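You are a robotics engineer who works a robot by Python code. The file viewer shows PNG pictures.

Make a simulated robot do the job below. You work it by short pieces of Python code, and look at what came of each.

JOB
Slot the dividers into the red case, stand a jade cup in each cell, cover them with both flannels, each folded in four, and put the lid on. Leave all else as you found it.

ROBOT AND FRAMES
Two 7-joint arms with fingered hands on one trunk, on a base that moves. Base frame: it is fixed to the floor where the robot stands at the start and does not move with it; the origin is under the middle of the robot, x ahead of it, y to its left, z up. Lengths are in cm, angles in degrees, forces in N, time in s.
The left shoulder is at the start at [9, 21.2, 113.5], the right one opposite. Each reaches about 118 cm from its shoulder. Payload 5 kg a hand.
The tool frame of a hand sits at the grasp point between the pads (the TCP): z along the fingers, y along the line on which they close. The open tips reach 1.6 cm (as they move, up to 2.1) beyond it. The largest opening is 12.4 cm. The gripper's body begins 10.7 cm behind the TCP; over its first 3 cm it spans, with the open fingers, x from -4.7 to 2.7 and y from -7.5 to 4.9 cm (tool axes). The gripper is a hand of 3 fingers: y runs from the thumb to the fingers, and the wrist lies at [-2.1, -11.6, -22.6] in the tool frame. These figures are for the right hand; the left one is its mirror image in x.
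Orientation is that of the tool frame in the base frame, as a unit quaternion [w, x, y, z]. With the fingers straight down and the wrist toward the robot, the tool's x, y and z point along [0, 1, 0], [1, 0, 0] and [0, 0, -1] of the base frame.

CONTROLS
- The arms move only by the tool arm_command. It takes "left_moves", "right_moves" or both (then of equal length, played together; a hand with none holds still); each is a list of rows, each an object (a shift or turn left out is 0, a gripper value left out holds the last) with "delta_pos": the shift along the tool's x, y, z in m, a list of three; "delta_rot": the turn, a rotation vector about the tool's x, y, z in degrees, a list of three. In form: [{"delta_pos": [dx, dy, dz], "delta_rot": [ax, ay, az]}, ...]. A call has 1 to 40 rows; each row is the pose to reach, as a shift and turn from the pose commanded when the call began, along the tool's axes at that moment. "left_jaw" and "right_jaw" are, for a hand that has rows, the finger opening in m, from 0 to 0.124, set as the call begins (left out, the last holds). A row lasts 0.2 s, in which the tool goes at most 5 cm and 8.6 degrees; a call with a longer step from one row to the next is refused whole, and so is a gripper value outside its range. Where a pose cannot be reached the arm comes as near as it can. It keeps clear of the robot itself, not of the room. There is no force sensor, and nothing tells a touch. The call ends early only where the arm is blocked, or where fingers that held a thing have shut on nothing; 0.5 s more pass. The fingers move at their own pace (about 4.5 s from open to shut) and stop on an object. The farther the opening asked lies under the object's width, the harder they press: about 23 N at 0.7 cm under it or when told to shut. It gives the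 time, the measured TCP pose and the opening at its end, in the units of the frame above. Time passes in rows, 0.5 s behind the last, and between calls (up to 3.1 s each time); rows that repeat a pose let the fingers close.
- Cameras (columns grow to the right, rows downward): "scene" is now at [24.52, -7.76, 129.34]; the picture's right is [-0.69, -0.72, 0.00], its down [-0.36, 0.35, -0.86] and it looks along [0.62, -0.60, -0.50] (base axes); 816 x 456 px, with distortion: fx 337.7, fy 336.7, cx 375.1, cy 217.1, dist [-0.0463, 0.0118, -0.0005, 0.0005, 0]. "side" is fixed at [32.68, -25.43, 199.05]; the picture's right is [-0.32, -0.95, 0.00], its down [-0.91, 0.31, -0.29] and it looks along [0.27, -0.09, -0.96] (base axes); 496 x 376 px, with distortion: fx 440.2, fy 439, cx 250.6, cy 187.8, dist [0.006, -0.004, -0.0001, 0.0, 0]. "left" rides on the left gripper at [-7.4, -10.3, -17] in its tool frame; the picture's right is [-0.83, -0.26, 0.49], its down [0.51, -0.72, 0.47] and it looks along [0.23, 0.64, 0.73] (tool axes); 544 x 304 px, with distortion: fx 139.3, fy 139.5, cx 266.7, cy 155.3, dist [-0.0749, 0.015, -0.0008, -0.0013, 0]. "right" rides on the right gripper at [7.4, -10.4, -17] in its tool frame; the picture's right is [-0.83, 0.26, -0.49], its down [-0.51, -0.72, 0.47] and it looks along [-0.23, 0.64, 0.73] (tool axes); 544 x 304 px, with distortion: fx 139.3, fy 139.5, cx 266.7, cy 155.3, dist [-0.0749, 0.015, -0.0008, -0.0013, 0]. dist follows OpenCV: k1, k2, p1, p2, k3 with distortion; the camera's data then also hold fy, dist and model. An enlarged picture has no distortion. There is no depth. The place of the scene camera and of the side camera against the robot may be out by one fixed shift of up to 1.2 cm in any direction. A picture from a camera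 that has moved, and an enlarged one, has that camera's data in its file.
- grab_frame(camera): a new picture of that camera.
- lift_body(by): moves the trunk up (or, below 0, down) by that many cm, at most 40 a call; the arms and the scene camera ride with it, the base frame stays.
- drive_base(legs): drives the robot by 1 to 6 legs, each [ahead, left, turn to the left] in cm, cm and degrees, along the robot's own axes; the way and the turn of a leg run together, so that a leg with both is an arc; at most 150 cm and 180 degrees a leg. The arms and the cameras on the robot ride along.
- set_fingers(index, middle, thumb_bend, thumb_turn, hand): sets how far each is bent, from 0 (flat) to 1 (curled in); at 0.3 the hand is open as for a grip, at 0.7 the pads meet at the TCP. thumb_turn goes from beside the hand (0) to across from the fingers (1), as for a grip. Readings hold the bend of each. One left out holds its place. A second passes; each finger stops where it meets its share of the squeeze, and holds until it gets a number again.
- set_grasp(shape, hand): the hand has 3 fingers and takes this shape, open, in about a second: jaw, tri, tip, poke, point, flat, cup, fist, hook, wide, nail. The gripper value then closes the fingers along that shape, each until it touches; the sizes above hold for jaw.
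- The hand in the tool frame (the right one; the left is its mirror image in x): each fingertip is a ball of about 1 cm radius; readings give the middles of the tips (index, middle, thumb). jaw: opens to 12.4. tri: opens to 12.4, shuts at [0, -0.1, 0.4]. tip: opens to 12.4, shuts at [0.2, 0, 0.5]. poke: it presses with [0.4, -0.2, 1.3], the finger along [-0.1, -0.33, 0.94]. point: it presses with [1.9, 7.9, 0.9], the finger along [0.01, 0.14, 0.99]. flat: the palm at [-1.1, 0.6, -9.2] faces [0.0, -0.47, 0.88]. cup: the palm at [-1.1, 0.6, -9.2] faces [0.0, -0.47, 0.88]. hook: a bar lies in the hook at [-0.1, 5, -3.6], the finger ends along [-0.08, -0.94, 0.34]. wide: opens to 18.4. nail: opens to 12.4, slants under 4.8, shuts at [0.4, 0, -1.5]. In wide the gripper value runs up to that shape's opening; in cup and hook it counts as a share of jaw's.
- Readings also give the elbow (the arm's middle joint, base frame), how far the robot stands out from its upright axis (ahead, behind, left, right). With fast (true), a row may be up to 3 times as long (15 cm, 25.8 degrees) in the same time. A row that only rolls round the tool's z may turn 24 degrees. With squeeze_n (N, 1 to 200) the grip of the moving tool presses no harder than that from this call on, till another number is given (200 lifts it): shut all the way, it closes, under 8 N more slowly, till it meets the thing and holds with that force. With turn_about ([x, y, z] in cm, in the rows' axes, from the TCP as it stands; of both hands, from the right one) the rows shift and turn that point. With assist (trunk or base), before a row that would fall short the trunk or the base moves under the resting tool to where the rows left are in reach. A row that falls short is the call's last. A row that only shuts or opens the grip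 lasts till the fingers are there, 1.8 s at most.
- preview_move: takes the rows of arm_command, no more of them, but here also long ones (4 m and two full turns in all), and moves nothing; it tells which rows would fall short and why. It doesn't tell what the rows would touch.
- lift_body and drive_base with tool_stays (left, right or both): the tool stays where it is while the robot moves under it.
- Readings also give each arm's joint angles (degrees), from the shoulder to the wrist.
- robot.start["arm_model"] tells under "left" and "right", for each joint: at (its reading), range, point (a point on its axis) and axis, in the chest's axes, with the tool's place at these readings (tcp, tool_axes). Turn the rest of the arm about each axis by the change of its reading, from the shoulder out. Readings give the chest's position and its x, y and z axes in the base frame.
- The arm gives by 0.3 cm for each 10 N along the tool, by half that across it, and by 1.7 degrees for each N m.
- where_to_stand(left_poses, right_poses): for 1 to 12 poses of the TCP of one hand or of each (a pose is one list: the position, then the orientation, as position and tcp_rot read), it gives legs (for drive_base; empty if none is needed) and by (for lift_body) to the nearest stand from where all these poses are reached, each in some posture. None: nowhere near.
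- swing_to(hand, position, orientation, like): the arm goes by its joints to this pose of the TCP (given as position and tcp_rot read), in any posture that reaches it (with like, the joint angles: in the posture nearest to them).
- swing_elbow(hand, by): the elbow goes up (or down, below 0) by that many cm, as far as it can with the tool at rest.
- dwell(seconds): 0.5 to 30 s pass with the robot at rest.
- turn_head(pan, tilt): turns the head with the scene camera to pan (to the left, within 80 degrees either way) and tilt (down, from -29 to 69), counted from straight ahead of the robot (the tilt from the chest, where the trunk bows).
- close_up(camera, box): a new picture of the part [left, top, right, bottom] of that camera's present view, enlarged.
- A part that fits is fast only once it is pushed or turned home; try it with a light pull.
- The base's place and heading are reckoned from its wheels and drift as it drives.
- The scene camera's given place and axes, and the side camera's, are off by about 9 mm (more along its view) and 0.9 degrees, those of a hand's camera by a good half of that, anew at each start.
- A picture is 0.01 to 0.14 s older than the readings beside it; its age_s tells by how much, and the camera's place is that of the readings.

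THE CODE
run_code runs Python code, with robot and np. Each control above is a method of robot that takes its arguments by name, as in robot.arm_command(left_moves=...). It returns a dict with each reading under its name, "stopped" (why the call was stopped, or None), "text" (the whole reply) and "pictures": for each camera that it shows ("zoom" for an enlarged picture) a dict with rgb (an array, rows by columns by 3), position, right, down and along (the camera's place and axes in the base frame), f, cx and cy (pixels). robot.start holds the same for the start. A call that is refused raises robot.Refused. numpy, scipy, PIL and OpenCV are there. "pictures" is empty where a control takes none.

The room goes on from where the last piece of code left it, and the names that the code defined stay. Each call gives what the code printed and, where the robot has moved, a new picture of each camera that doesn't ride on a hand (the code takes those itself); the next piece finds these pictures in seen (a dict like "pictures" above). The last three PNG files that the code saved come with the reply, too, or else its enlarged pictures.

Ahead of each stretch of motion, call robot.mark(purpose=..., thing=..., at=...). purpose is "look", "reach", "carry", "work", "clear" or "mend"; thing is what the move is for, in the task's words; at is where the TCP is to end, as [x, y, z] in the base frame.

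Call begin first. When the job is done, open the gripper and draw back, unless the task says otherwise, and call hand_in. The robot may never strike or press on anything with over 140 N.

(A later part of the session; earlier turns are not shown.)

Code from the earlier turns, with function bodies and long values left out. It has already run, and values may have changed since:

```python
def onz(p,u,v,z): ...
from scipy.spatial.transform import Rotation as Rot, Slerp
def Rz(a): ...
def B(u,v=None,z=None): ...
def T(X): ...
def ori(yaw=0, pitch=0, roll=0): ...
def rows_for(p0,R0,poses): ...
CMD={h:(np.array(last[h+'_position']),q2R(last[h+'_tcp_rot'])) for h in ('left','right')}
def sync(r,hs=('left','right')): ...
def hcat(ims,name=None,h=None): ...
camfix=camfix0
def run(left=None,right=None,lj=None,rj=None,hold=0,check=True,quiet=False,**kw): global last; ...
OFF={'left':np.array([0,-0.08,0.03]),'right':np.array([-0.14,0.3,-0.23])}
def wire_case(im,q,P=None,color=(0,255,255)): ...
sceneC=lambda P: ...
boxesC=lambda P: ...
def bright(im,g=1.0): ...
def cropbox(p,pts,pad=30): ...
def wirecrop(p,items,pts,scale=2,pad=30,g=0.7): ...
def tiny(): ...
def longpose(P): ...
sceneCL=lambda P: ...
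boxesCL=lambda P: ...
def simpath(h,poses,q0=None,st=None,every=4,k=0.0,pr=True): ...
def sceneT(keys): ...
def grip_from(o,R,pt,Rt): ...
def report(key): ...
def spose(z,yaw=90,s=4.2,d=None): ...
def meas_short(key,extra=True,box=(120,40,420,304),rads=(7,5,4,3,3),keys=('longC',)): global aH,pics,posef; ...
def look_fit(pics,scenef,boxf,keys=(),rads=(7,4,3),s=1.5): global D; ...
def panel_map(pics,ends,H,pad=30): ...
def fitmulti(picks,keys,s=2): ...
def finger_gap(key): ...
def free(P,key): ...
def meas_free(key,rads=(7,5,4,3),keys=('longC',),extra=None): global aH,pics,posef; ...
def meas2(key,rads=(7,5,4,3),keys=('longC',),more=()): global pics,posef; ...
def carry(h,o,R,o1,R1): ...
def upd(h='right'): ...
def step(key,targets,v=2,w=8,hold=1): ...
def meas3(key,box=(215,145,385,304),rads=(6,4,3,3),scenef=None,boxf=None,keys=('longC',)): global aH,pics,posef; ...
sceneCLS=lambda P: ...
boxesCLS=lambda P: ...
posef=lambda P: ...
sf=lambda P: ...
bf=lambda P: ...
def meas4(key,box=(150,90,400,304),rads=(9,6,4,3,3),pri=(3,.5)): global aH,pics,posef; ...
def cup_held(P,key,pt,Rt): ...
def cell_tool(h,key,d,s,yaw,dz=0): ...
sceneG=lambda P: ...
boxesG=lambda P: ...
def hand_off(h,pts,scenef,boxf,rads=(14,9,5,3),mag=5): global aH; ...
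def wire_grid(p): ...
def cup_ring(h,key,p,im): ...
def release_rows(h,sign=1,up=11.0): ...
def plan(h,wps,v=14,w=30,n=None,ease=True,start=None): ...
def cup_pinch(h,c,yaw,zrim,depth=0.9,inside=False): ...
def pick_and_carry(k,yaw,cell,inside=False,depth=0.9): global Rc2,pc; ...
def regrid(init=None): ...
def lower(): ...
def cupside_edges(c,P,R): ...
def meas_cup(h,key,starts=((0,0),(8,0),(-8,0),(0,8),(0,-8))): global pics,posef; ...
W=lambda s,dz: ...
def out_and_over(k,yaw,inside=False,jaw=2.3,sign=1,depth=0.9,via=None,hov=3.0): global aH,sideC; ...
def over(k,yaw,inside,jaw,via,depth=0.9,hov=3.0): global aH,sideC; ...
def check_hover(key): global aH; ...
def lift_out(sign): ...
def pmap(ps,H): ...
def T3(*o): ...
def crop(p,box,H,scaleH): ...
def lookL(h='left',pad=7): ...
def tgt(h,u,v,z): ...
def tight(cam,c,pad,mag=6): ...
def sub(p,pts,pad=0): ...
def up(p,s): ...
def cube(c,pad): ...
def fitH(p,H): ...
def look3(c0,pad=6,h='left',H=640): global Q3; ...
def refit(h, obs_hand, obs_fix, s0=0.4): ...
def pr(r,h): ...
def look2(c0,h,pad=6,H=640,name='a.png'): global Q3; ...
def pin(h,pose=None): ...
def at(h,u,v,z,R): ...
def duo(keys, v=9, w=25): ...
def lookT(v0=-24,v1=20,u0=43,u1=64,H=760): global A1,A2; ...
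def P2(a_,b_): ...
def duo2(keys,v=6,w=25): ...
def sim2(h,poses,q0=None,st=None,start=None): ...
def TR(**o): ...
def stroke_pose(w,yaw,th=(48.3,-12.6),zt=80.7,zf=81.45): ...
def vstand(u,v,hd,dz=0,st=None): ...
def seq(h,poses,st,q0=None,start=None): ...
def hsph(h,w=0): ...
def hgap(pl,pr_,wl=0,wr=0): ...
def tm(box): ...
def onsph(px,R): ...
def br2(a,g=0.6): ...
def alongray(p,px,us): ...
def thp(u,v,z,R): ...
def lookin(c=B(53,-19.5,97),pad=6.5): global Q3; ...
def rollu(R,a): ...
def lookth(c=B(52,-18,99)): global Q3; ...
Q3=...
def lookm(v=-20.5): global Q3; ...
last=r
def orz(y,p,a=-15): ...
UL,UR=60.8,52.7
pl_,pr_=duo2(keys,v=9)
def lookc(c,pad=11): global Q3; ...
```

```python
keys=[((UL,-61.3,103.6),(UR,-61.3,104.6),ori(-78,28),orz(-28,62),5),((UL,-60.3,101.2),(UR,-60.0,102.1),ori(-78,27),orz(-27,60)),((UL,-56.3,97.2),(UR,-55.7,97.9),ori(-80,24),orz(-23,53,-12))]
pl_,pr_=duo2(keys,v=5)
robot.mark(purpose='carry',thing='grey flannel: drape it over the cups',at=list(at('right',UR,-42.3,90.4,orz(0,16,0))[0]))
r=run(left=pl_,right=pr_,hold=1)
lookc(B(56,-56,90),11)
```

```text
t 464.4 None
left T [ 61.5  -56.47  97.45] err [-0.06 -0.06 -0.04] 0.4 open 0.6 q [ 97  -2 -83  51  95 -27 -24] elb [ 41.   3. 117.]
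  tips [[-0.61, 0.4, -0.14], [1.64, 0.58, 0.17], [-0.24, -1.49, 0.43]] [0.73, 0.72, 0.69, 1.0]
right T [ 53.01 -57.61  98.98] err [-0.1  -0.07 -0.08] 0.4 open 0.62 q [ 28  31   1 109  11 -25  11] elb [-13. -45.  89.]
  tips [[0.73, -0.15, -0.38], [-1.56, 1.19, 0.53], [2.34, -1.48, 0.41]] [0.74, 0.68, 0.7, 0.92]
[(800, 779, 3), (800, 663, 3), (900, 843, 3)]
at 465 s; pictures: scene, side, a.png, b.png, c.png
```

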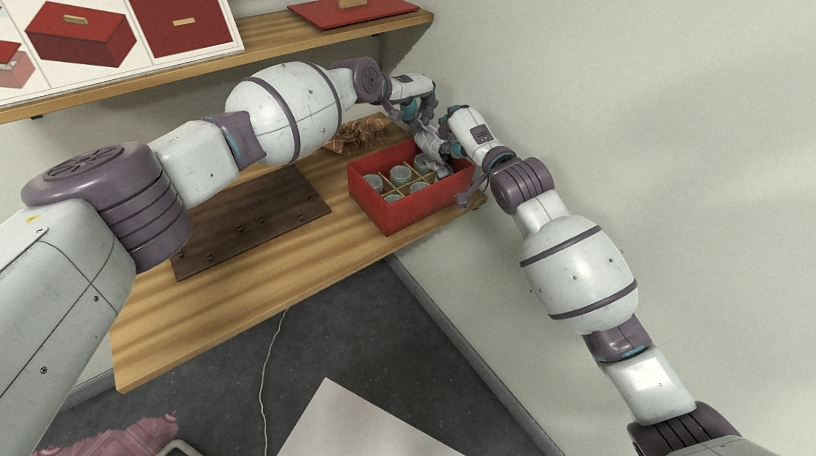

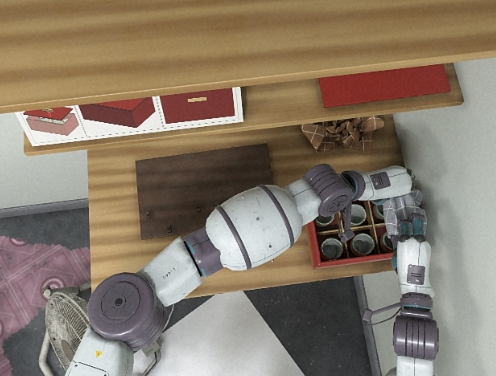

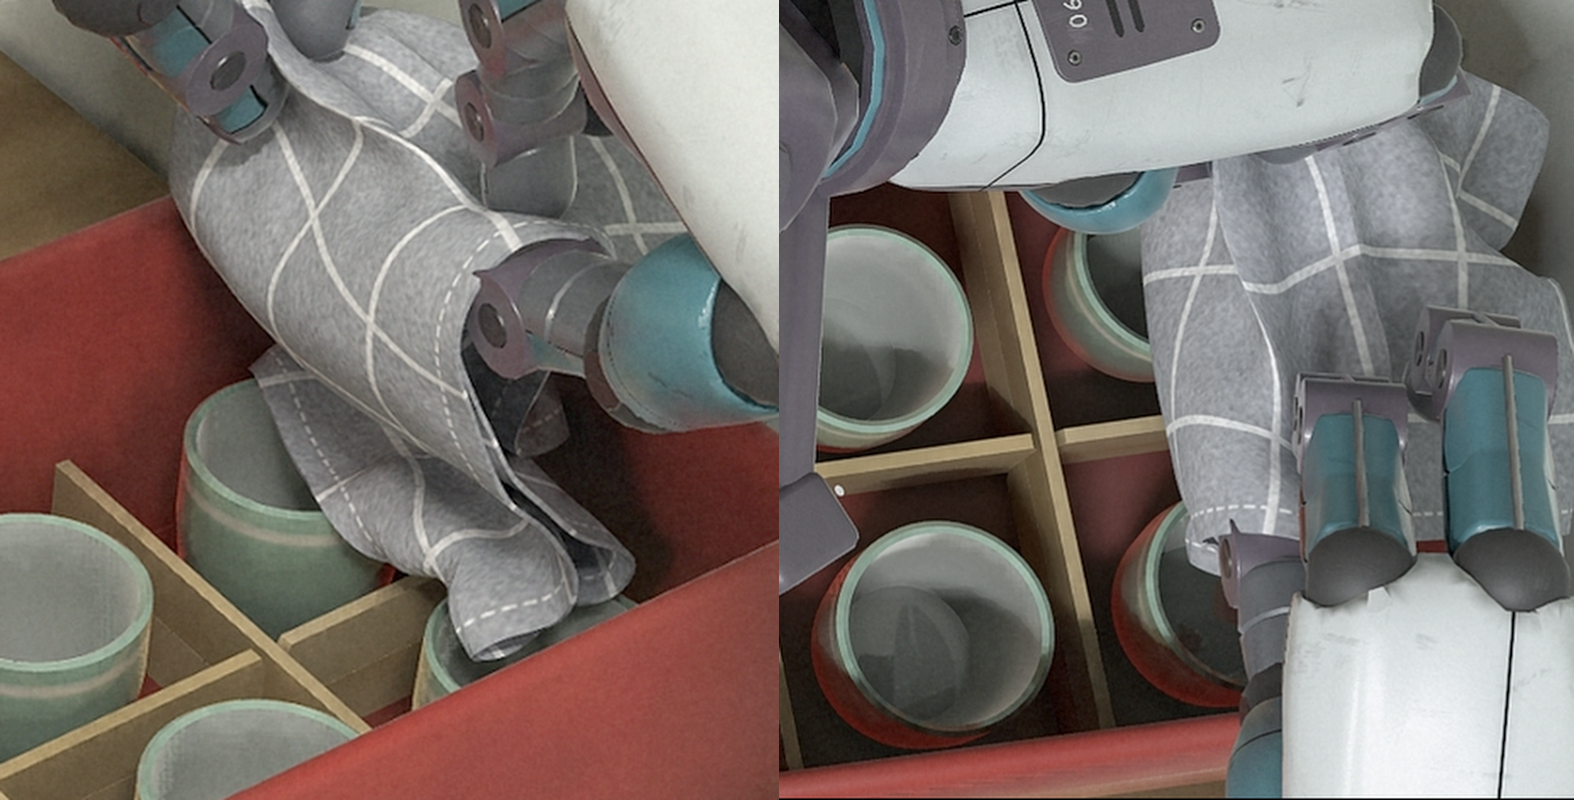

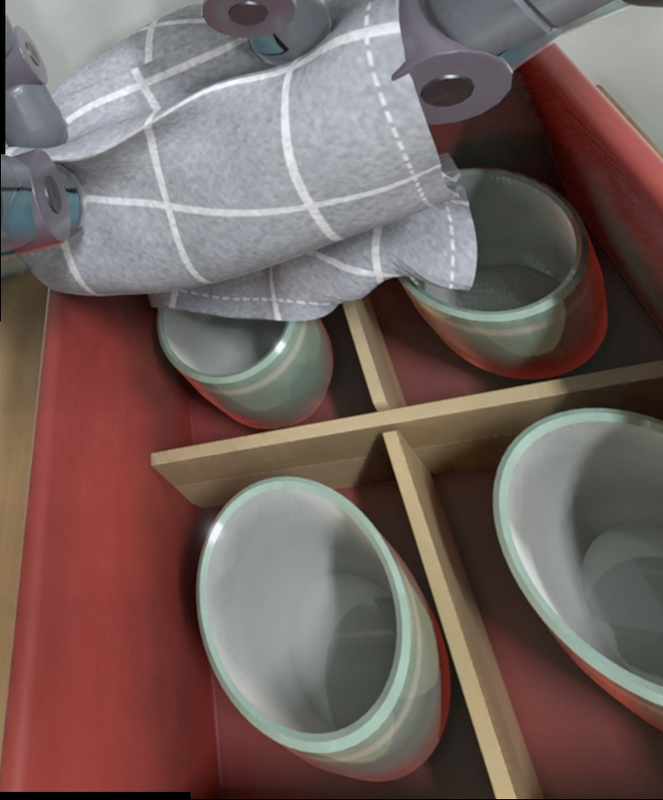

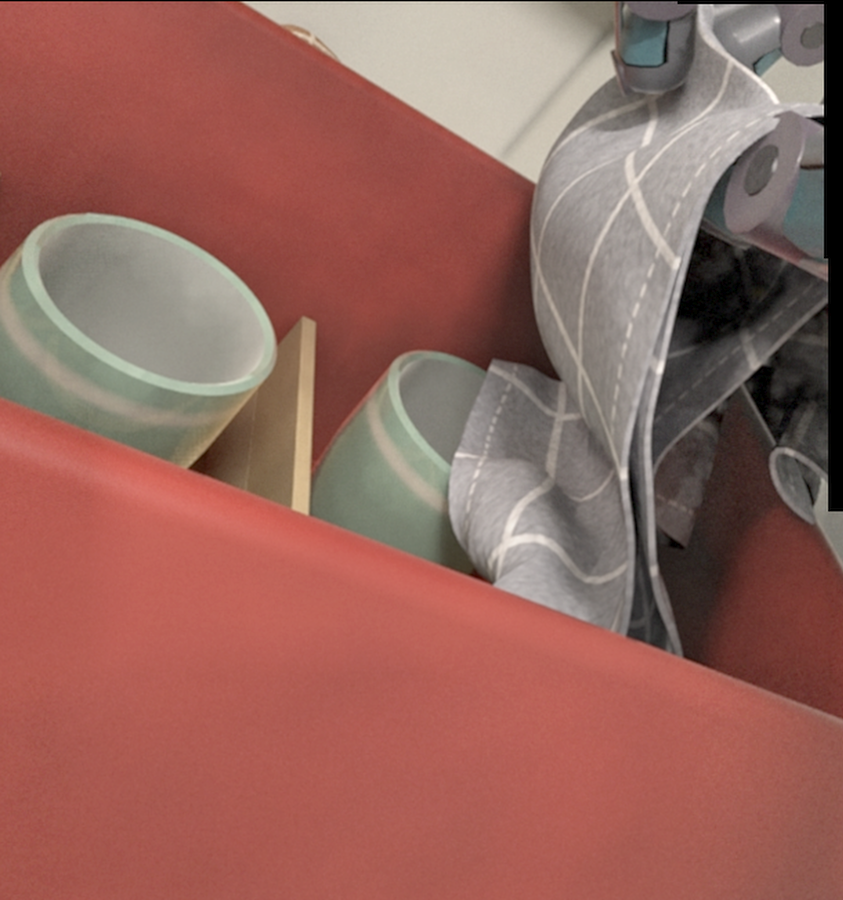

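```python
def casedist(X):
    X=np.atleast_2d(T(X)); a=np.abs(X[:,0]-56.08); b=np.abs(X[:,1]+49.86); z=X[:,2]
    out=np.hypot(np.maximum(a-8.99,0),np.maximum(b-13.2,0)); ins=np.maximum(np.minimum(8.2-a,12.41-b),0)
    return np.hypot(np.maximum(out,ins),np.maximum(z-90.98,0))
def hsph2(h,st=None):
    t=np.array((st or last)[h+'_fingertips']); sx=1 if h=='right' else -1; S=[]
    for k in (0,1):
        kn=np.array([t[k][0],4.3,-5.0]); base=np.array([t[k][0],2.8,-9.5])
        S+=[np.r_[t[k],1.05],np.r_[t[k]*.5+kn*.5+[0,.5,0],1.35],np.r_[kn,1.4],np.r_[base,1.6]]
    tb=np.array([0.3*sx,-4.6,-8.3])
    S+=[np.r_[t[2],1.05],np.r_[t[2]+[0,-1.2,-1.9],1.35],np.r_[t[2]*.45+tb*.55+[0,-.7,0],1.5],np.r_[tb,2.3]]
    return np.r_[np.array(S),hsph(h)[:6]]
def cgap(h,pose,st=None):
    S=hsph2(h,st); X=pose[0]+OFF[h]+S[:,:3]@pose[1].T; d=casedist(X)-S[:,3]; w=T(X)[:,1]+68.3-S[:,3]
    return round(float(d.min()),1),int(d.argmin()),round(float(w.min()),1)
keysA=[((UL,-54.5,102),(UR,-54.3,103),ori(-80,24),orz(-20,60,-12),6),((UL,-48,109),(UR,-48,110),ori(-84,20),orz(-15,66,-12),8),((UL,-33,109.3),(UR,-33,110.3),ori(-90,12),orz(-10,70,-12),11),((UL,-30.5,102),(UR,-30.5,103),ori(-92,8),orz(-10,68,-10),8)]
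plA,prA=duo2(keysA,v=8); print(len(plA),min(hgap(a,b) for a,b in zip(plA,prA)))
ol=simpath('left',plA,every=80); orr=simpath('right',prA,every=8)
K3=[(-36,98.5,-36.2,99.4,ori(-92,8),orz(-20,58,0)),(-44,94.8,-44.6,95.5,ori(-92,10),orz(-32,45,5)),(-52,91.6,-52.8,92.2,ori(-92,12),orz(-44,32,5)),(-57.4,89.8,-58.2,90.4,ori(-92,14),orz(-52,24,5))]
KL=[at('left',UL,a,b,Rl) for a,b,c,d,Rl,Rr in K3]; KR=[at('right',UR,c,d,Rr) for a,b,c,d,Rl,Rr in K3]
seq('left',KL,last,q0=ol[-1][0]); seq('right',KR,last,q0=orr[-1][0])
print([hgap(a,b) for a,b in zip(KL,KR)]); print([cgap('left',a) for a in KL],[cgap('right',a) for a in KR])
```

```text
26 (np.float64(4.6), (6, 9))
   25 [ 62. -31. 102.] [103  24 -84  78 102 -50 -29] m 47 e 0.0 elb [ 46.  24. 123.] wr [ 64. -16. 123.]
   7 [ 53. -55. 107.] [ 29  33   1 113  13 -21  11] m 31 e 0.0 elb [-13. -47.  90.] wr [ 28. -51. 108.]
   15 [ 53. -41. 111.] [ 30  25  -4 123   8 -22   9] m 21 e 0.0 elb [-10. -41.  87.] wr [ 28. -40. 110.]
   23 [ 53. -32. 106.] [ 24  15  -9 123   0 -18   6] m 21 e 0.0 elb [-12. -32.  83.] wr [ 28. -32. 104.]
   25 [ 53. -32. 104.] [ 24  15  -9 122   0 -17   6] m 22 e 0.0 elb [-12. -32.  83.] wr [ 28. -32. 102.]
left [ 62. -36.  99.] q [101  17 -85  71 101 -48 -31] minm 40 e 0.0 0 elb [ 46.  18. 121.] fa [ 54.   6. 120.] wr [ 64. -22. 119.]
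left [ 62. -44.  95.] q [ 98   7 -84  58 102 -46 -36] minm 30 e 0.0 0 elb [ 44.  10. 119.] fa [ 53.  -1. 117.] wr [ 64. -29. 115.]
left [ 62. -52.  92.] q [ 96  -6 -80  38 105 -45 -47] minm 17 e 0.0 0 elb [ 40.   0. 117.] fa [ 49. -10. 114.] wr [ 64. -36. 111.]
left [ 62. -58.  90.] q [ 96 -21 -73  13 110 -47 -64] minm 1 e 0.5 1 elb [ 33. -10. 118.] fa [ 45. -18. 114.] wr [ 64. -41. 109.]
right [ 53. -38. 100.] q [ 23   0   0 122  -8 -28   7] minm 22 e 0.0 0 elb [ -9. -20.  82.] fa [  4. -24.  86.] wr [ 28. -31. 102.]
right [ 53. -47.  96.] q [ 29 -10   9 118 -18 -41   8] minm 13 e 0.0 0 elb [ -2. -15.  83.] fa [ 10. -21.  88.] wr [ 31. -35. 104.]
right [ 52. -55.  93.] q [ 39 -12  17 110 -27 -53  10] minm 11 e 0.0 0 elb [  5. -16.  85.] fa [ 16. -24.  90.] wr [ 36. -40. 106.]
right [ 52. -60.  91.] q [ 46 -11  23 103 -32 -60  13] minm 11 e 0.0 0 elb [ 10. -18.  88.] fa [ 21. -27.  92.] wr [ 39. -45. 107.]
[(np.float64(4.7), (6, 8)), (np.float64(4.8), (8, 8)), (np.float64(4.5), (6, 6)), (np.float64(0.6), (0, 0))]
[(6.3, 8, 27.0), (3.2, 4, 19.2), (0.6, 4, 11.4), (0.4, 4, 6.2)] [(6.5, 9, 27.7), (3.9, 10, 19.0), (2.0, 10, 10.4), (-0.3, 4, 4.8)]
at 465 s; pictures: none, as the robot has not moved
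```

```python
SL=np.array(last['chest position'])+np.array(last['chest axes']).T@np.array([2,21.17,0]); print(T(SL))
res=[]
for yl in (-60,-70,-80,-90):
  for pl0 in (15,25,35):
    for rl in (-15,0,15):
      a=at('left',UL,-57.2,90.0,ori(yl,pl0,rl)); wr=a[0]+a[1]@np.array([2.1,-11.6,-22.6]); dl=np.linalg.norm(wr-SL); cl=cgap('left',a)[0]
      if dl>87.5 or cl<0.3: continue
      for yr in (-25,-35,-45,-55):
        for pr0 in (20,30,40):
          for rr in (-15,0,15,30):
            b=at('right',UR,-57.9,90.6,orz(yr,pr0,rr)); g=hgap(a,b)[0]; cr=cgap('right',b)[0]
            if g>1.5 and cr>0.2: res.append((round(float(b[1][:,1]@B(0,-1,0)),2),yl,pl0,rl,round(dl,1),cl,yr,pr0,rr,float(g),cr))
res.sort(reverse=True); print(len(res)); [print(x) for x in res[:14]]
```

```text
[ -1.57  21.33 129.39]
1
(0.93, -80, 35, 0, np.float64(87.4), 0.3, -45, 20, 30, 2.4, 0.6)
at 465 s; pictures: none, as the robot has not moved
```

```python
s0=robot.start; print(s0['chest position'],s0['chest axes'])
def vlift(dz):
    x,y,h=last['robot x, y, heading']; Rb=Rz(h); c1_=Rb.T@(np.array(last['chest position'])-[x,y,0]); A1_=Rb.T@np.array(last['chest axes']).T
    c0_=np.array(s0['chest position']); A0=np.array(s0['chest axes']).T; f=-dz/(c1_[2]-c0_[2])
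    A=Slerp([0,1],Rot.from_matrix([A1_,A0]))(min(f,1)).as_matrix(); st=dict(last)
    st['chest position']=Rb@(c1_+(c0_-c1_)*f)+[x,y,0]; st['chest axes']=(Rb@A).T; return st
s2=vlift(-10); SL=np.array(s2['chest position'])+np.array(s2['chest axes']).T@np.array([2,21.17,0]); print(T(SL))
res=[]
for yl in (-70,-80,-90,-100):
  for pl0 in (10,20,30):
    for rl in (-10,0,10):
      a=at('left',UL,-57.2,90.0,ori(yl,pl0,rl)); wr=a[0]+a[1]@np.array([2.1,-11.6,-22.6]); dl=np.linalg.norm(wr-SL); cl=cgap('left',a)[0]
      if dl>88 or cl<0.3: continue
      for yr in (-25,-35,-45,-55):
        for pr0 in (20,30,40):
          for rr in (0,15,30):
            b=at('right',UR,-57.9,90.6,orz(yr,pr0,rr)); g=hgap(a,b)[0]; cr=cgap('right',b)[0]
            if g>1.5 and cr>0.1: res.append((round(float(b[1][:,1]@B(0,-1,0)),2),yl,pl0,rl,round(float(dl),1),cl,yr,pr0,rr,float(g),cr))
res.sort(reverse=True); print(len(res)); [print(x) for x in res[:20]]
```

```text
[7.32, -0.0, 114.63] [[0.8319, 0.0, -0.555], [0.0, 1.0, 0.0], [0.555, 0.0, 0.8319]]
[  0.45  20.65 119.15]
30
(0.93, -100, 30, 10, 86.0, 0.6, -45, 20, 30, 2.9, 0.6)
(0.89, -100, 30, 10, 86.0, 0.6, -55, 20, 15, 1.9, 0.4)
(0.88, -80, 30, -10, 86.2, 0.3, -35, 20, 30, 1.9, 0.2)
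(0.88, -90, 30, 10, 83.3, 0.4, -35, 20, 30, 2.3, 0.2)
(0.88, -90, 30, 0, 86.2, 0.4, -35, 20, 30, 2.7, 0.2)
(0.88, -100, 30, 10, 86.0, 0.6, -35, 20, 30, 4.0, 0.2)
(0.84, -80, 30, -10, 86.2, 0.3, -35, 30, 30, 1.8, 0.2)
(0.84, -90, 30, 0, 86.2, 0.4, -35, 30, 30, 2.2, 0.2)
(0.84, -100, 30, 10, 86.0, 0.6, -35, 30, 30, 3.2, 0.2)
(0.83, -80, 10, 0, 87.5, 0.3, -55, 40, 30, 2.0, 1.0)
(0.82, -80, 10, 0, 87.5, 0.3, -45, 40, 30, 2.2, 0.5)
(0.79, -80, 30, -10, 86.2, 0.3, -35, 40, 30, 2.6, 0.2)
(0.79, -80, 20, -10, 87.7, 0.3, -35, 40, 30, 3.6, 0.2)
(0.79, -80, 10, 0, 87.5, 0.3, -35, 40, 30, 3.2, 0.2)
(0.79, -90, 30, 0, 86.2, 0.4, -35, 40, 30, 2.7, 0.2)
(0.79, -90, 20, 0, 87.5, 0.4, -35, 40, 30, 2.8, 0.2)
(0.79, -100, 30, 10, 86.0, 0.6, -35, 40, 30, 3.2, 0.2)
(0.79, -100, 20, 10, 86.9, 0.6, -35, 40, 30, 2.4, 0.2)
(0.75, -80, 20, -10, 87.7, 0.3, -55, 40, 15, 1.8, 0.5)
(0.75, -80, 10, 0, 87.5, 0.3, -55, 40, 15, 2.9, 0.5)
at 465 s; pictures: none, as the robot has not moved
```

```python
keysA=[((UL,-54.5,102),(UR,-54.3,103),ori(-80,24),orz(-20,60,-12),6),((UL,-48,109.3),(UR,-48,110.3),ori(-82,18),orz(-15,66,-10),8),((UL,-31.5,110.5),(UR,-31.5,111.5),ori(-86,10),orz(-12,66,-8),11)]
plA,prA=duo2(keysA,v=8); print(len(plA),min(hgap(a,b) for a,b in zip(plA,prA)))
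robot.mark(purpose='mend',thing='grey flannel: lift it to comb its turned-under end over the rim',at=list(prA[-1][0]-np.array([0,0,10])))
r=run(left=plA,right=prA)
r=robot.lift_body(by=-10); last=r; sync(r); print(r['stopped'],pin('left'),pin('right'),r['chest position'],r['right_joint angles'],r['right_fingertips'])
lookc(B(56,-32,92),11)
```

```text
22 (np.float64(4.7), (8, 8))
t 469.7 None
left T [ 61.56 -31.82 110.77] err [ 0.01 -0.09  0.05] 0.3 open 0.6 q [110  25 -85  82 100 -48 -18] elb [ 46.  25. 128.]
  tips [[-0.61, 0.4, -0.14], [1.64, 0.58, 0.17], [-0.24, -1.49, 0.43]] [0.73, 0.72, 0.69, 1.0]
right T [ 53.08 -33.43 112.67] err [-0.04 -0.1   0.01] 0.3 open 0.62 q [ 30  14  -8 128   0 -32   8] elb [ -7. -33.  84.]
  tips [[0.73, -0.15, -0.38], [-1.56, 1.19, 0.53], [2.34, -1.48, 0.41]] [0.74, 0.68, 0.7, 0.92]
None [ 60.76 -31.53 100.66] [ 52.67 -31.57 101.64] [-6.53, 2.25, 119.87] [37.0, 13.4, -6.9, 132.0, 0.4, -33.5, 6.8] [[0.73, -0.15, -0.38], [-1.56, 1.19, 0.53], [2.34, -1.48, 0.41]]
[(800, 749, 3), (800, 764, 3), (900, 766, 3)]
at 472 s; pictures: scene, side, a.png, b.png, c.png
```

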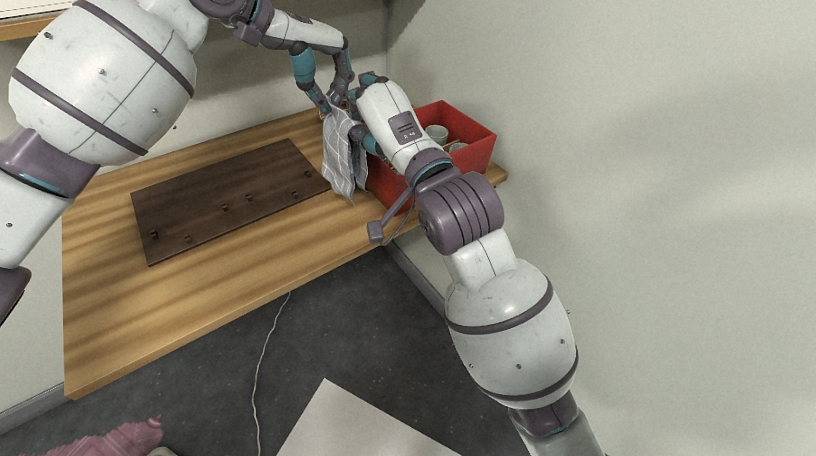

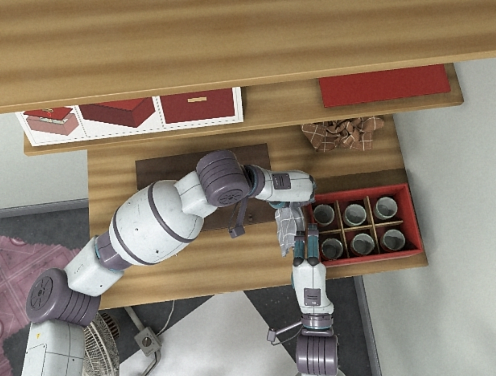

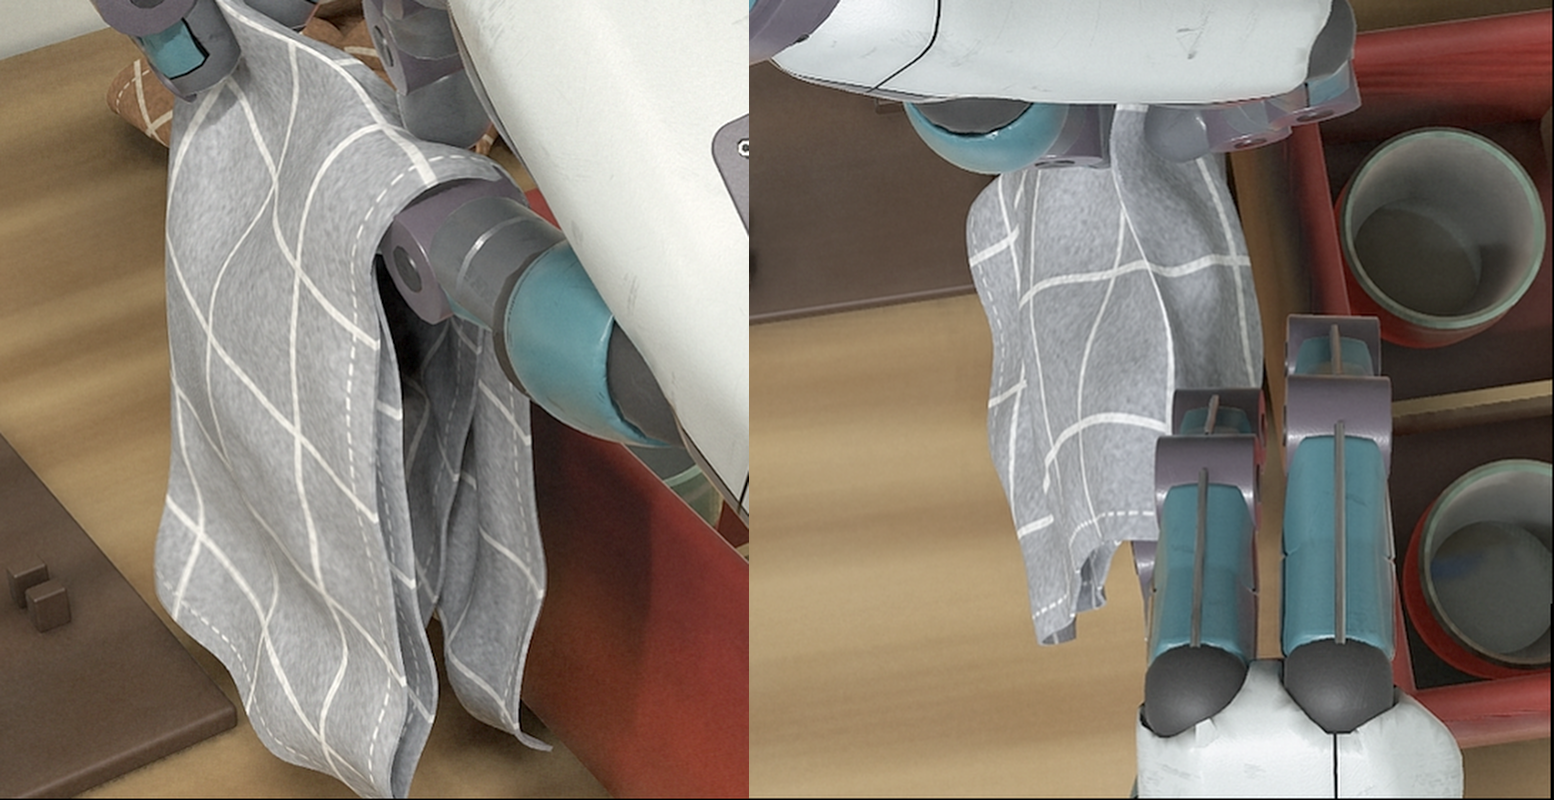

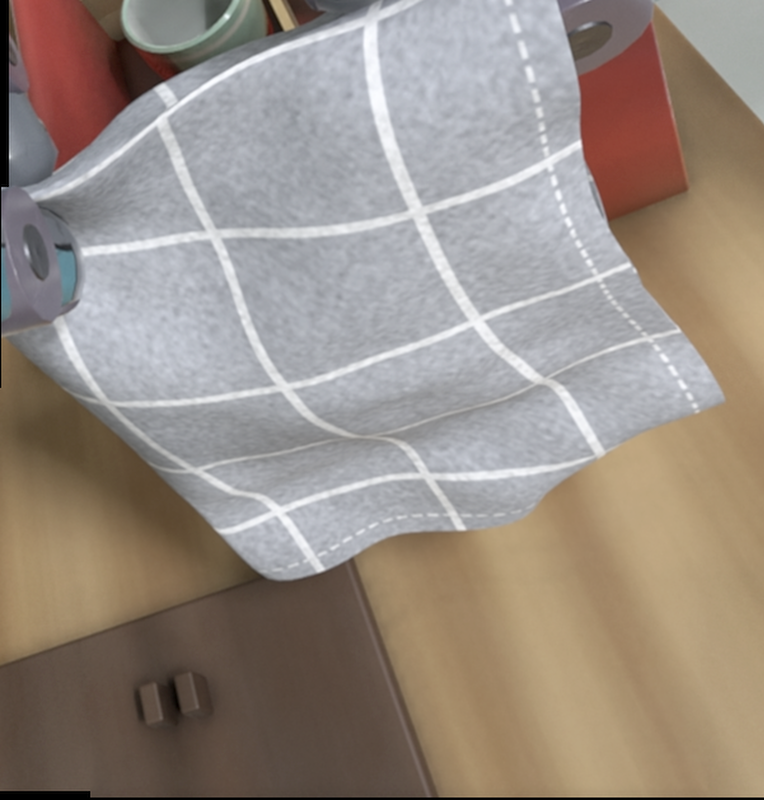

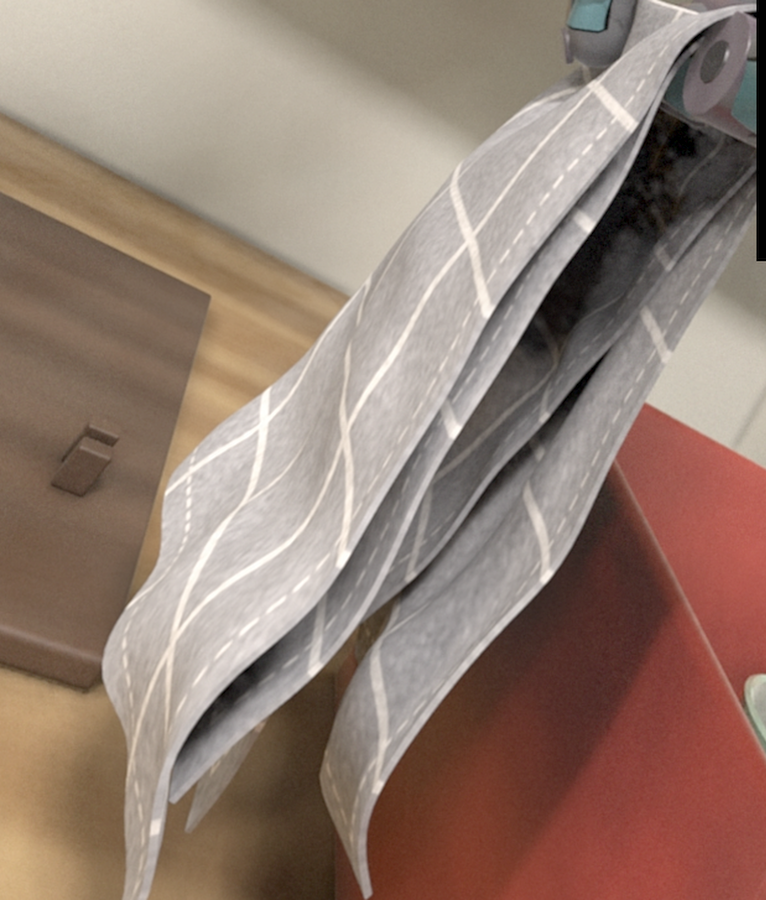

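```python
print('near corner',TR(s=(400,798),r=(137,898)),'top near',TR(s=(551,749),r=(367,896)),'far',TR(s=(160,590),l=(285,580)))
K3=[(-36.5,98.2,-36.5,98.6,ori(-85,10),orz(-17,60,0)),(-44,94.8,-44.2,95.2,ori(-83,10),orz(-26,52,10)),(-51.5,91.8,-51.9,92.3,ori(-80,10),orz(-36,45,20)),(-57.2,90.0,-57.8,90.7,ori(-79,12),orz(-44,40,28))]
keys=[((UL,a,b),(UR,c,d),Rl,Rr) for a,b,c,d,Rl,Rr in K3]
pl_,pr_=duo2(keys,v=6); print(len(pl_),min(hgap(a,b) for a,b in zip(pl_,pr_)),min(cgap('left',a) for a in pl_),min(cgap('right',a) for a in pr_))
ol=simpath('left',pl_,every=7); orr=simpath('right',pr_,every=7)
print(robot.preview_move(left_moves=rows_for(*CMD['left'],pl_),right_moves=rows_for(*CMD['right'],pr_))['text'])
```

```text
near corner (array([ 57. , -32.3,  80.2]), [0.14, 0.14]) top near (array([ 51.7, -33.7,  85.3]), [0.16, 0.16]) far (array([ 61.9, -28.2,  85.4]), [0.16, 0.16])
27 (np.float64(1.9), (0, 0)) (0.3, 4, 6.3) (0.5, 4, 5.8)
   6 [ 62. -37.  98.] [ 98  13 -54  81  72 -68 -14] m 36 e 0.0 elb [ 46.  16. 102.] wr [ 62. -22. 118.]
   13 [ 62. -45.  95.] [ 98   5 -57  71  67 -63 -14] m 28 e 0.0 elb [ 44.   9. 102.] wr [ 62. -29. 115.]
   20 [ 62. -52.  92.] [ 99  -3 -59  59  64 -58 -13] m 20 e 0.0 elb [ 42.   2. 103.] wr [ 61. -37. 112.]
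   26 [ 62. -57.  90.] [100 -10 -59  50  64 -53 -16] m 13 e 0.0 elb [ 40.  -2. 104.] wr [ 61. -41. 110.]
   6 [ 53. -39.  99.] [ 36   6  -1 130  -5 -40  10] m 14 e 0.0 elb [ -5. -27.  72.] wr [ 28. -33. 101.]
   13 [ 53. -47.  96.] [ 39  -4   7 126 -15 -47  14] m 18 e 0.0 elb [ -0. -20.  72.] wr [ 30. -35. 100.]
   20 [ 52. -54.  93.] [ 47 -14  16 120 -31 -50  21] m 9 e 0.0 elb [  7. -14.  75.] wr [ 34. -38. 101.]
   26 [ 52. -59.  91.] [ 54 -19  23 114 -43 -52  28] m 4 e 0.0 elb [ 13. -12.  78.] wr [ 38. -41. 101.]
every row is in reach
left fingertips at the last pose, as now bent (base frame): [[47.8, -69.3, 90.2], [50.1, -69.5, 90.0], [48.3, -67.5, 89.3]]
right fingertips at the last pose, as now bent (base frame): [[39.1, -68.4, 91.4], [37.2, -70.4, 90.8], [40.8, -67.4, 90.4]]
at 472 s; pictures: scene, side
```

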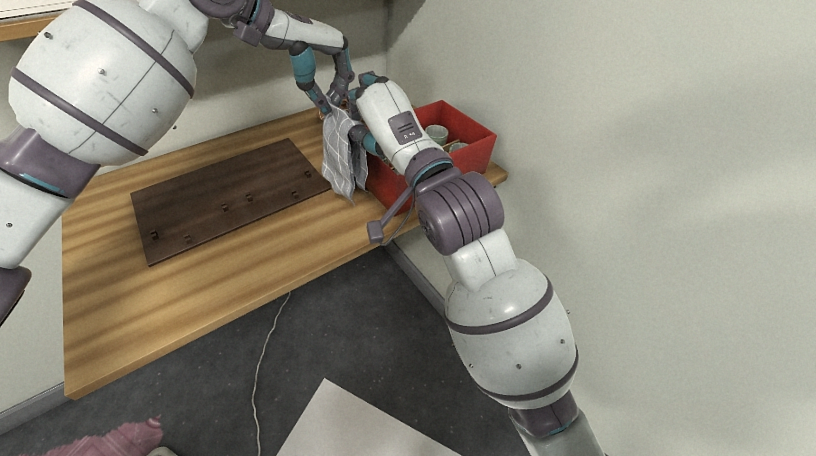

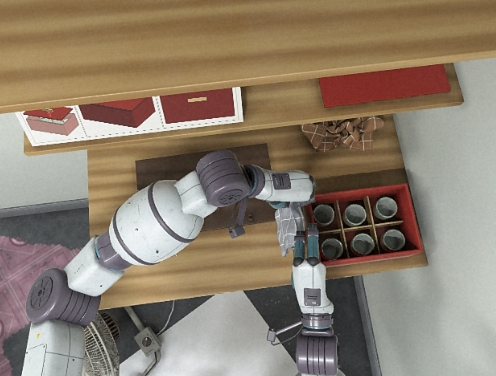

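```python
pl_,pr_=duo2(keys[:3],v=6)
robot.mark(purpose='carry',thing='grey flannel: draw it over the rim onto the cups',at=list(at('right',UR,-57.8,90.7,orz(-44,40,28))[0]))
r=run(left=pl_,right=pr_)
lookc(B(56,-46,90),11)
```

```text
t 476.7 None
left T [ 61.73 -51.64  91.77] err [ 0.15  0.04 -0.25] 0.4 open 0.59 q [102  -1 -64  60  68 -56 -12] elb [ 43.   4. 105.]
  tips [[-0.61, 0.4, -0.14], [1.64, 0.58, 0.17], [-0.24, -1.49, 0.43]] [0.73, 0.72, 0.69, 1.0]
right T [ 52.28 -53.7   92.65] err [ 0.08 -0.03 -0.12] 0.5 open 0.62 q [ 43  14  -3 121 -30 -64  50] elb [ -2. -34.  74.]
  tips [[0.73, -0.15, -0.38], [-1.56, 1.19, 0.53], [2.29, -1.39, 0.36]] [0.74, 0.68, 0.7, 0.91]
[(800, 721, 3), (800, 939, 3), (900, 1293, 3)]
at 477 s; pictures: scene, side, a.png, b.png, c.png
```

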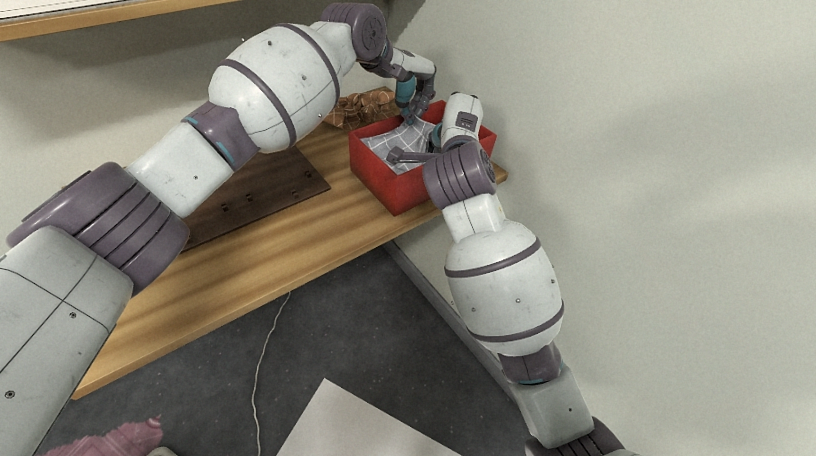

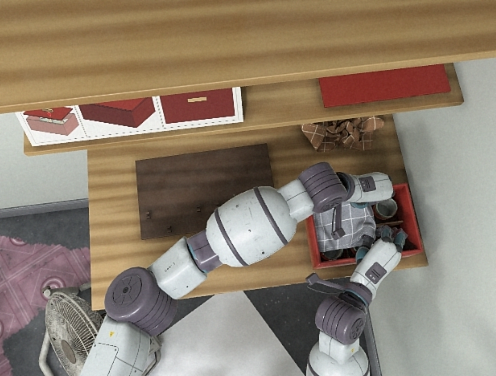

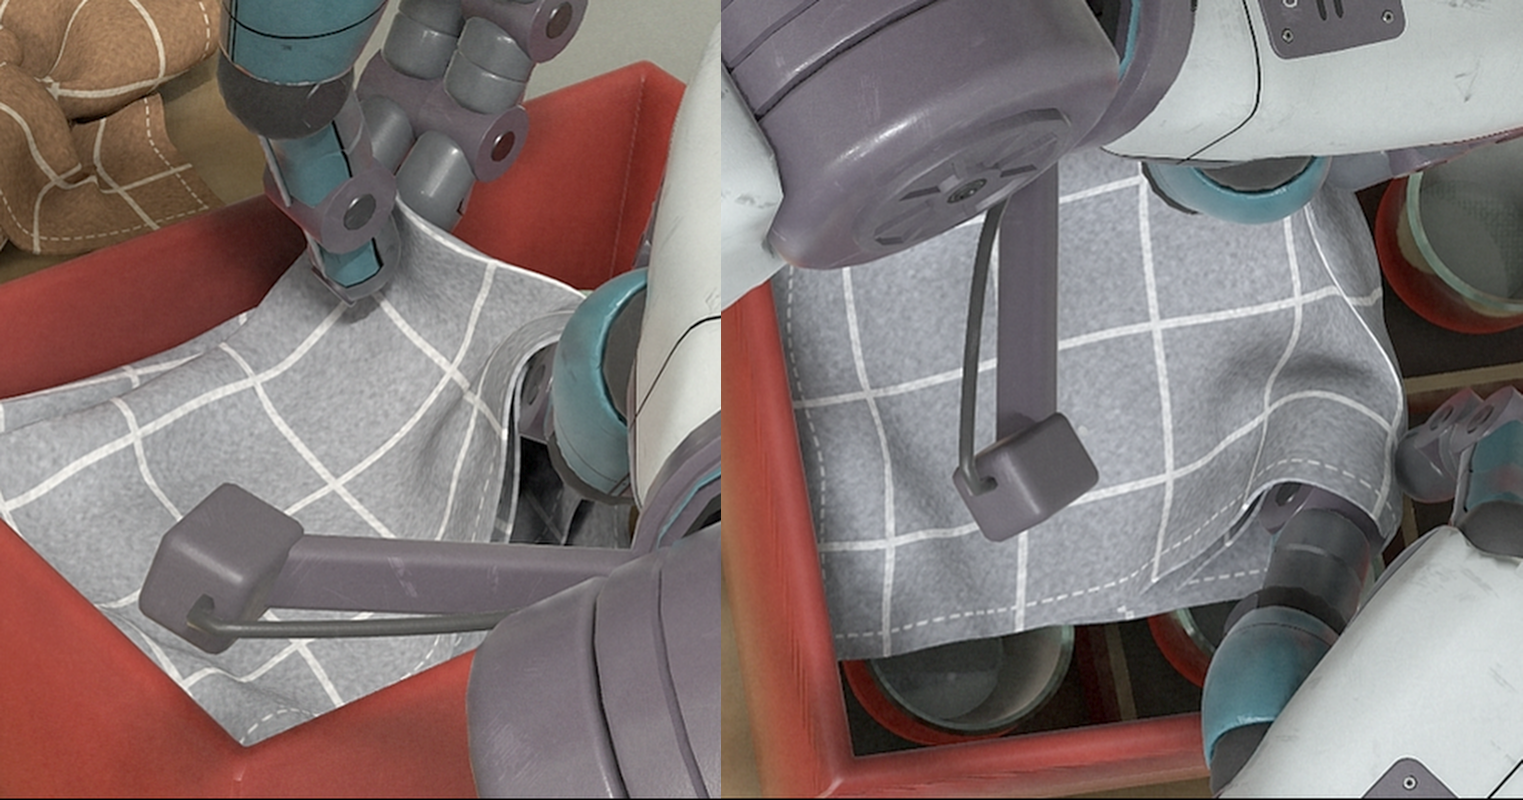

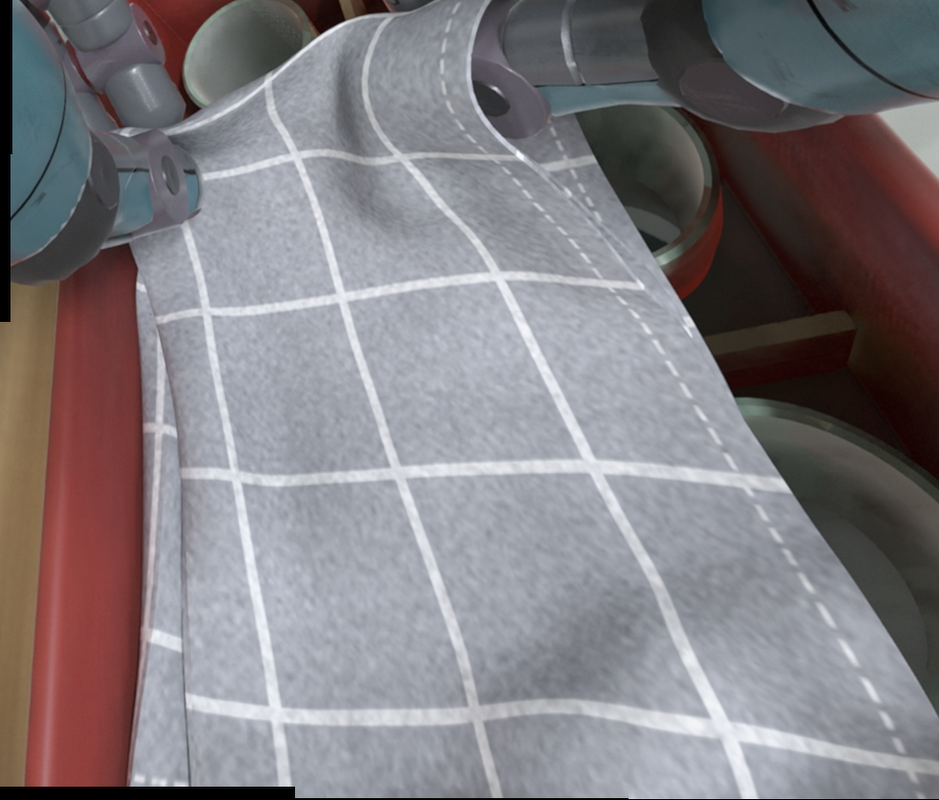

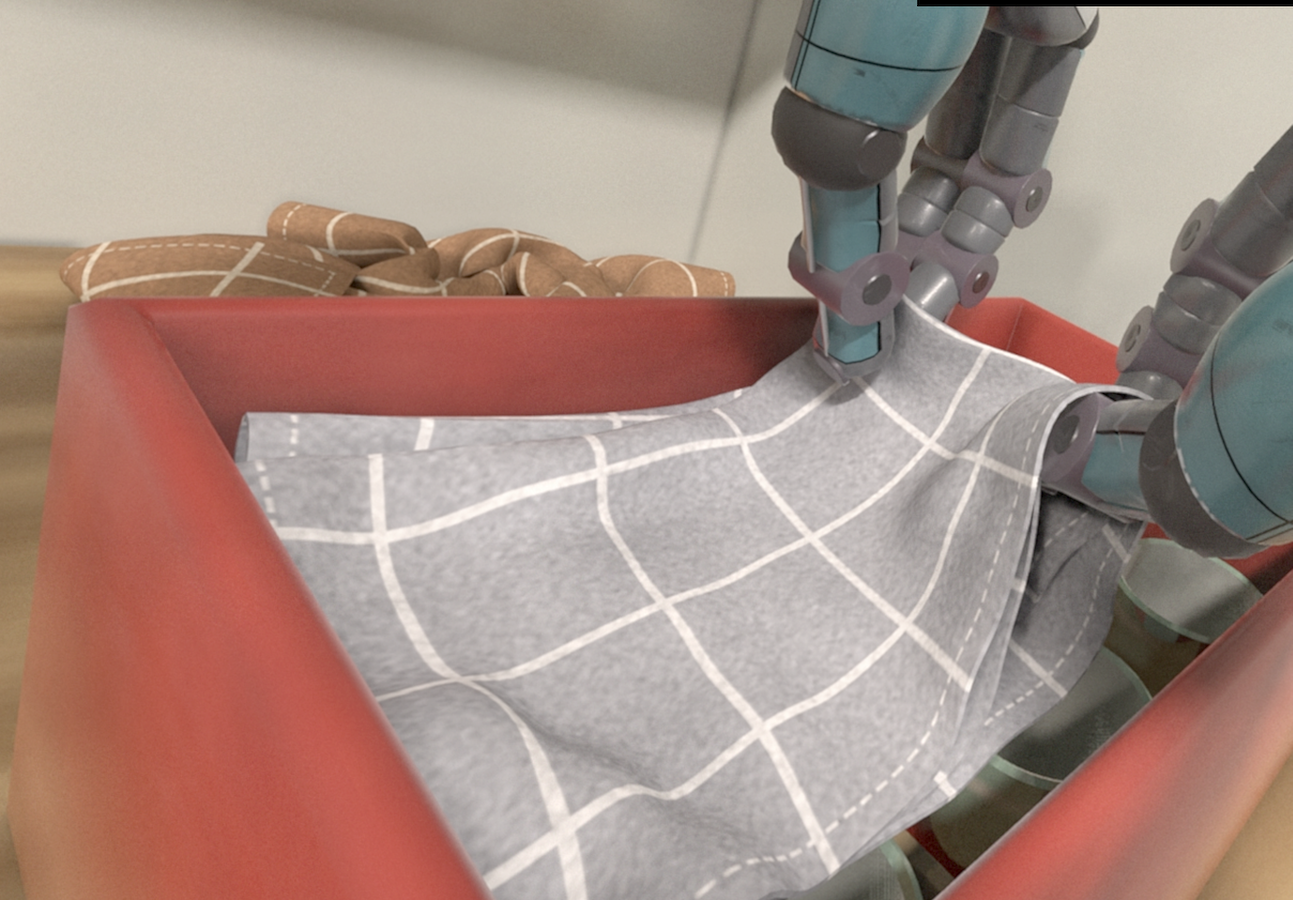

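```python
for uR,z in ((51.7,90.7),(51.7,91.1),(52.0,90.9)):
    b=at('right',uR,-58.0,z,orz(-44,40,28)); a=at('left',uR+8.05,-57.1,89.8,ori(-79,12)); print(uR,z,cgap('right',b),cgap('left',a),hgap(a,b))
Sd=camfix(fitH(tight('side',B(56,-46,90),11),800))
print([T(onz(Sd,x-722,y,87.3)).round(1) for x,y in ((838,660),(1020,632),(1240,597))])
```

```text
51.7 90.7 (0.1, 10, 5.6) (1.3, 4, 6.4) (np.float64(1.6), (0, 0))
51.7 91.1 (0.3, 4, 5.6) (1.3, 4, 6.4) (np.float64(1.3), (0, 0))
52.0 90.9 (0.3, 4, 5.6) (1.0, 4, 6.4) (np.float64(1.4), (0, 0))
[array([ 50.7, -38.1,  87.3]), array([ 50.8, -42.8,  87.3]), array([ 50.9, -48.5,  87.3])]
at 477 s; pictures: 2518_zoom.png, 2519_zoom.png
```

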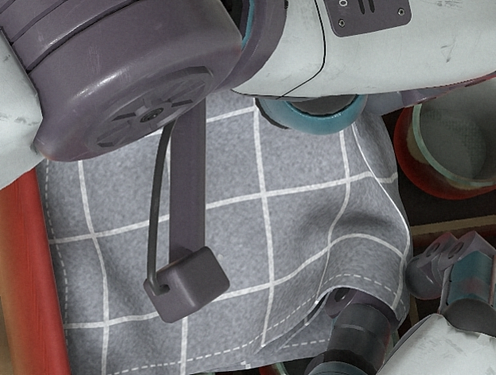

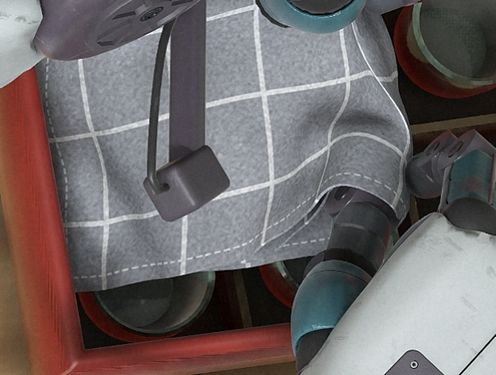

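```python
pl_,pr_=duo2([((59.95,-57.2,89.8),(51.9,-58.0,91.0),ori(-81,12),orz(-44,40,28))],v=4)
print(min(hgap(a,b) for a,b in zip(pl_,pr_)),min(cgap('left',a) for a in pl_),min(cgap('right',a) for a in pr_))
r=run(left=pl_,right=pr_)
lookc(B(56,-50,89),12)
```

```text
(np.float64(1.4), (0, 0)) (0.6, 4, 9.3) (0.3, 4, 5.6)
t 479.2 None
left T [ 60.83 -57.38  89.76] err [ 0.1   0.   -0.27] 0.5 open 0.59 q [110  -6 -81  50  86 -42 -14] elb [ 43.  -1. 110.]
  tips [[-0.61, 0.4, -0.14], [1.64, 0.58, 0.17], [-0.24, -1.49, 0.43]] [0.73, 0.72, 0.69, 1.0]
right T [ 51.15 -59.51  91.24] err [ 0.05  0.01 -0.08] 0.4 open 0.65 q [ 47  13  -1 115 -36 -74  57] elb [  2. -35.  75.]
  tips [[0.73, -0.15, -0.38], [-1.56, 1.19, 0.53], [2.38, -1.39, 0.38]] [0.74, 0.68, 0.7, 0.91]
[(800, 726, 3), (800, 1450, 3), (900, 1319, 3)]
at 479 s; pictures: scene, side, a.png, b.png, c.png
```

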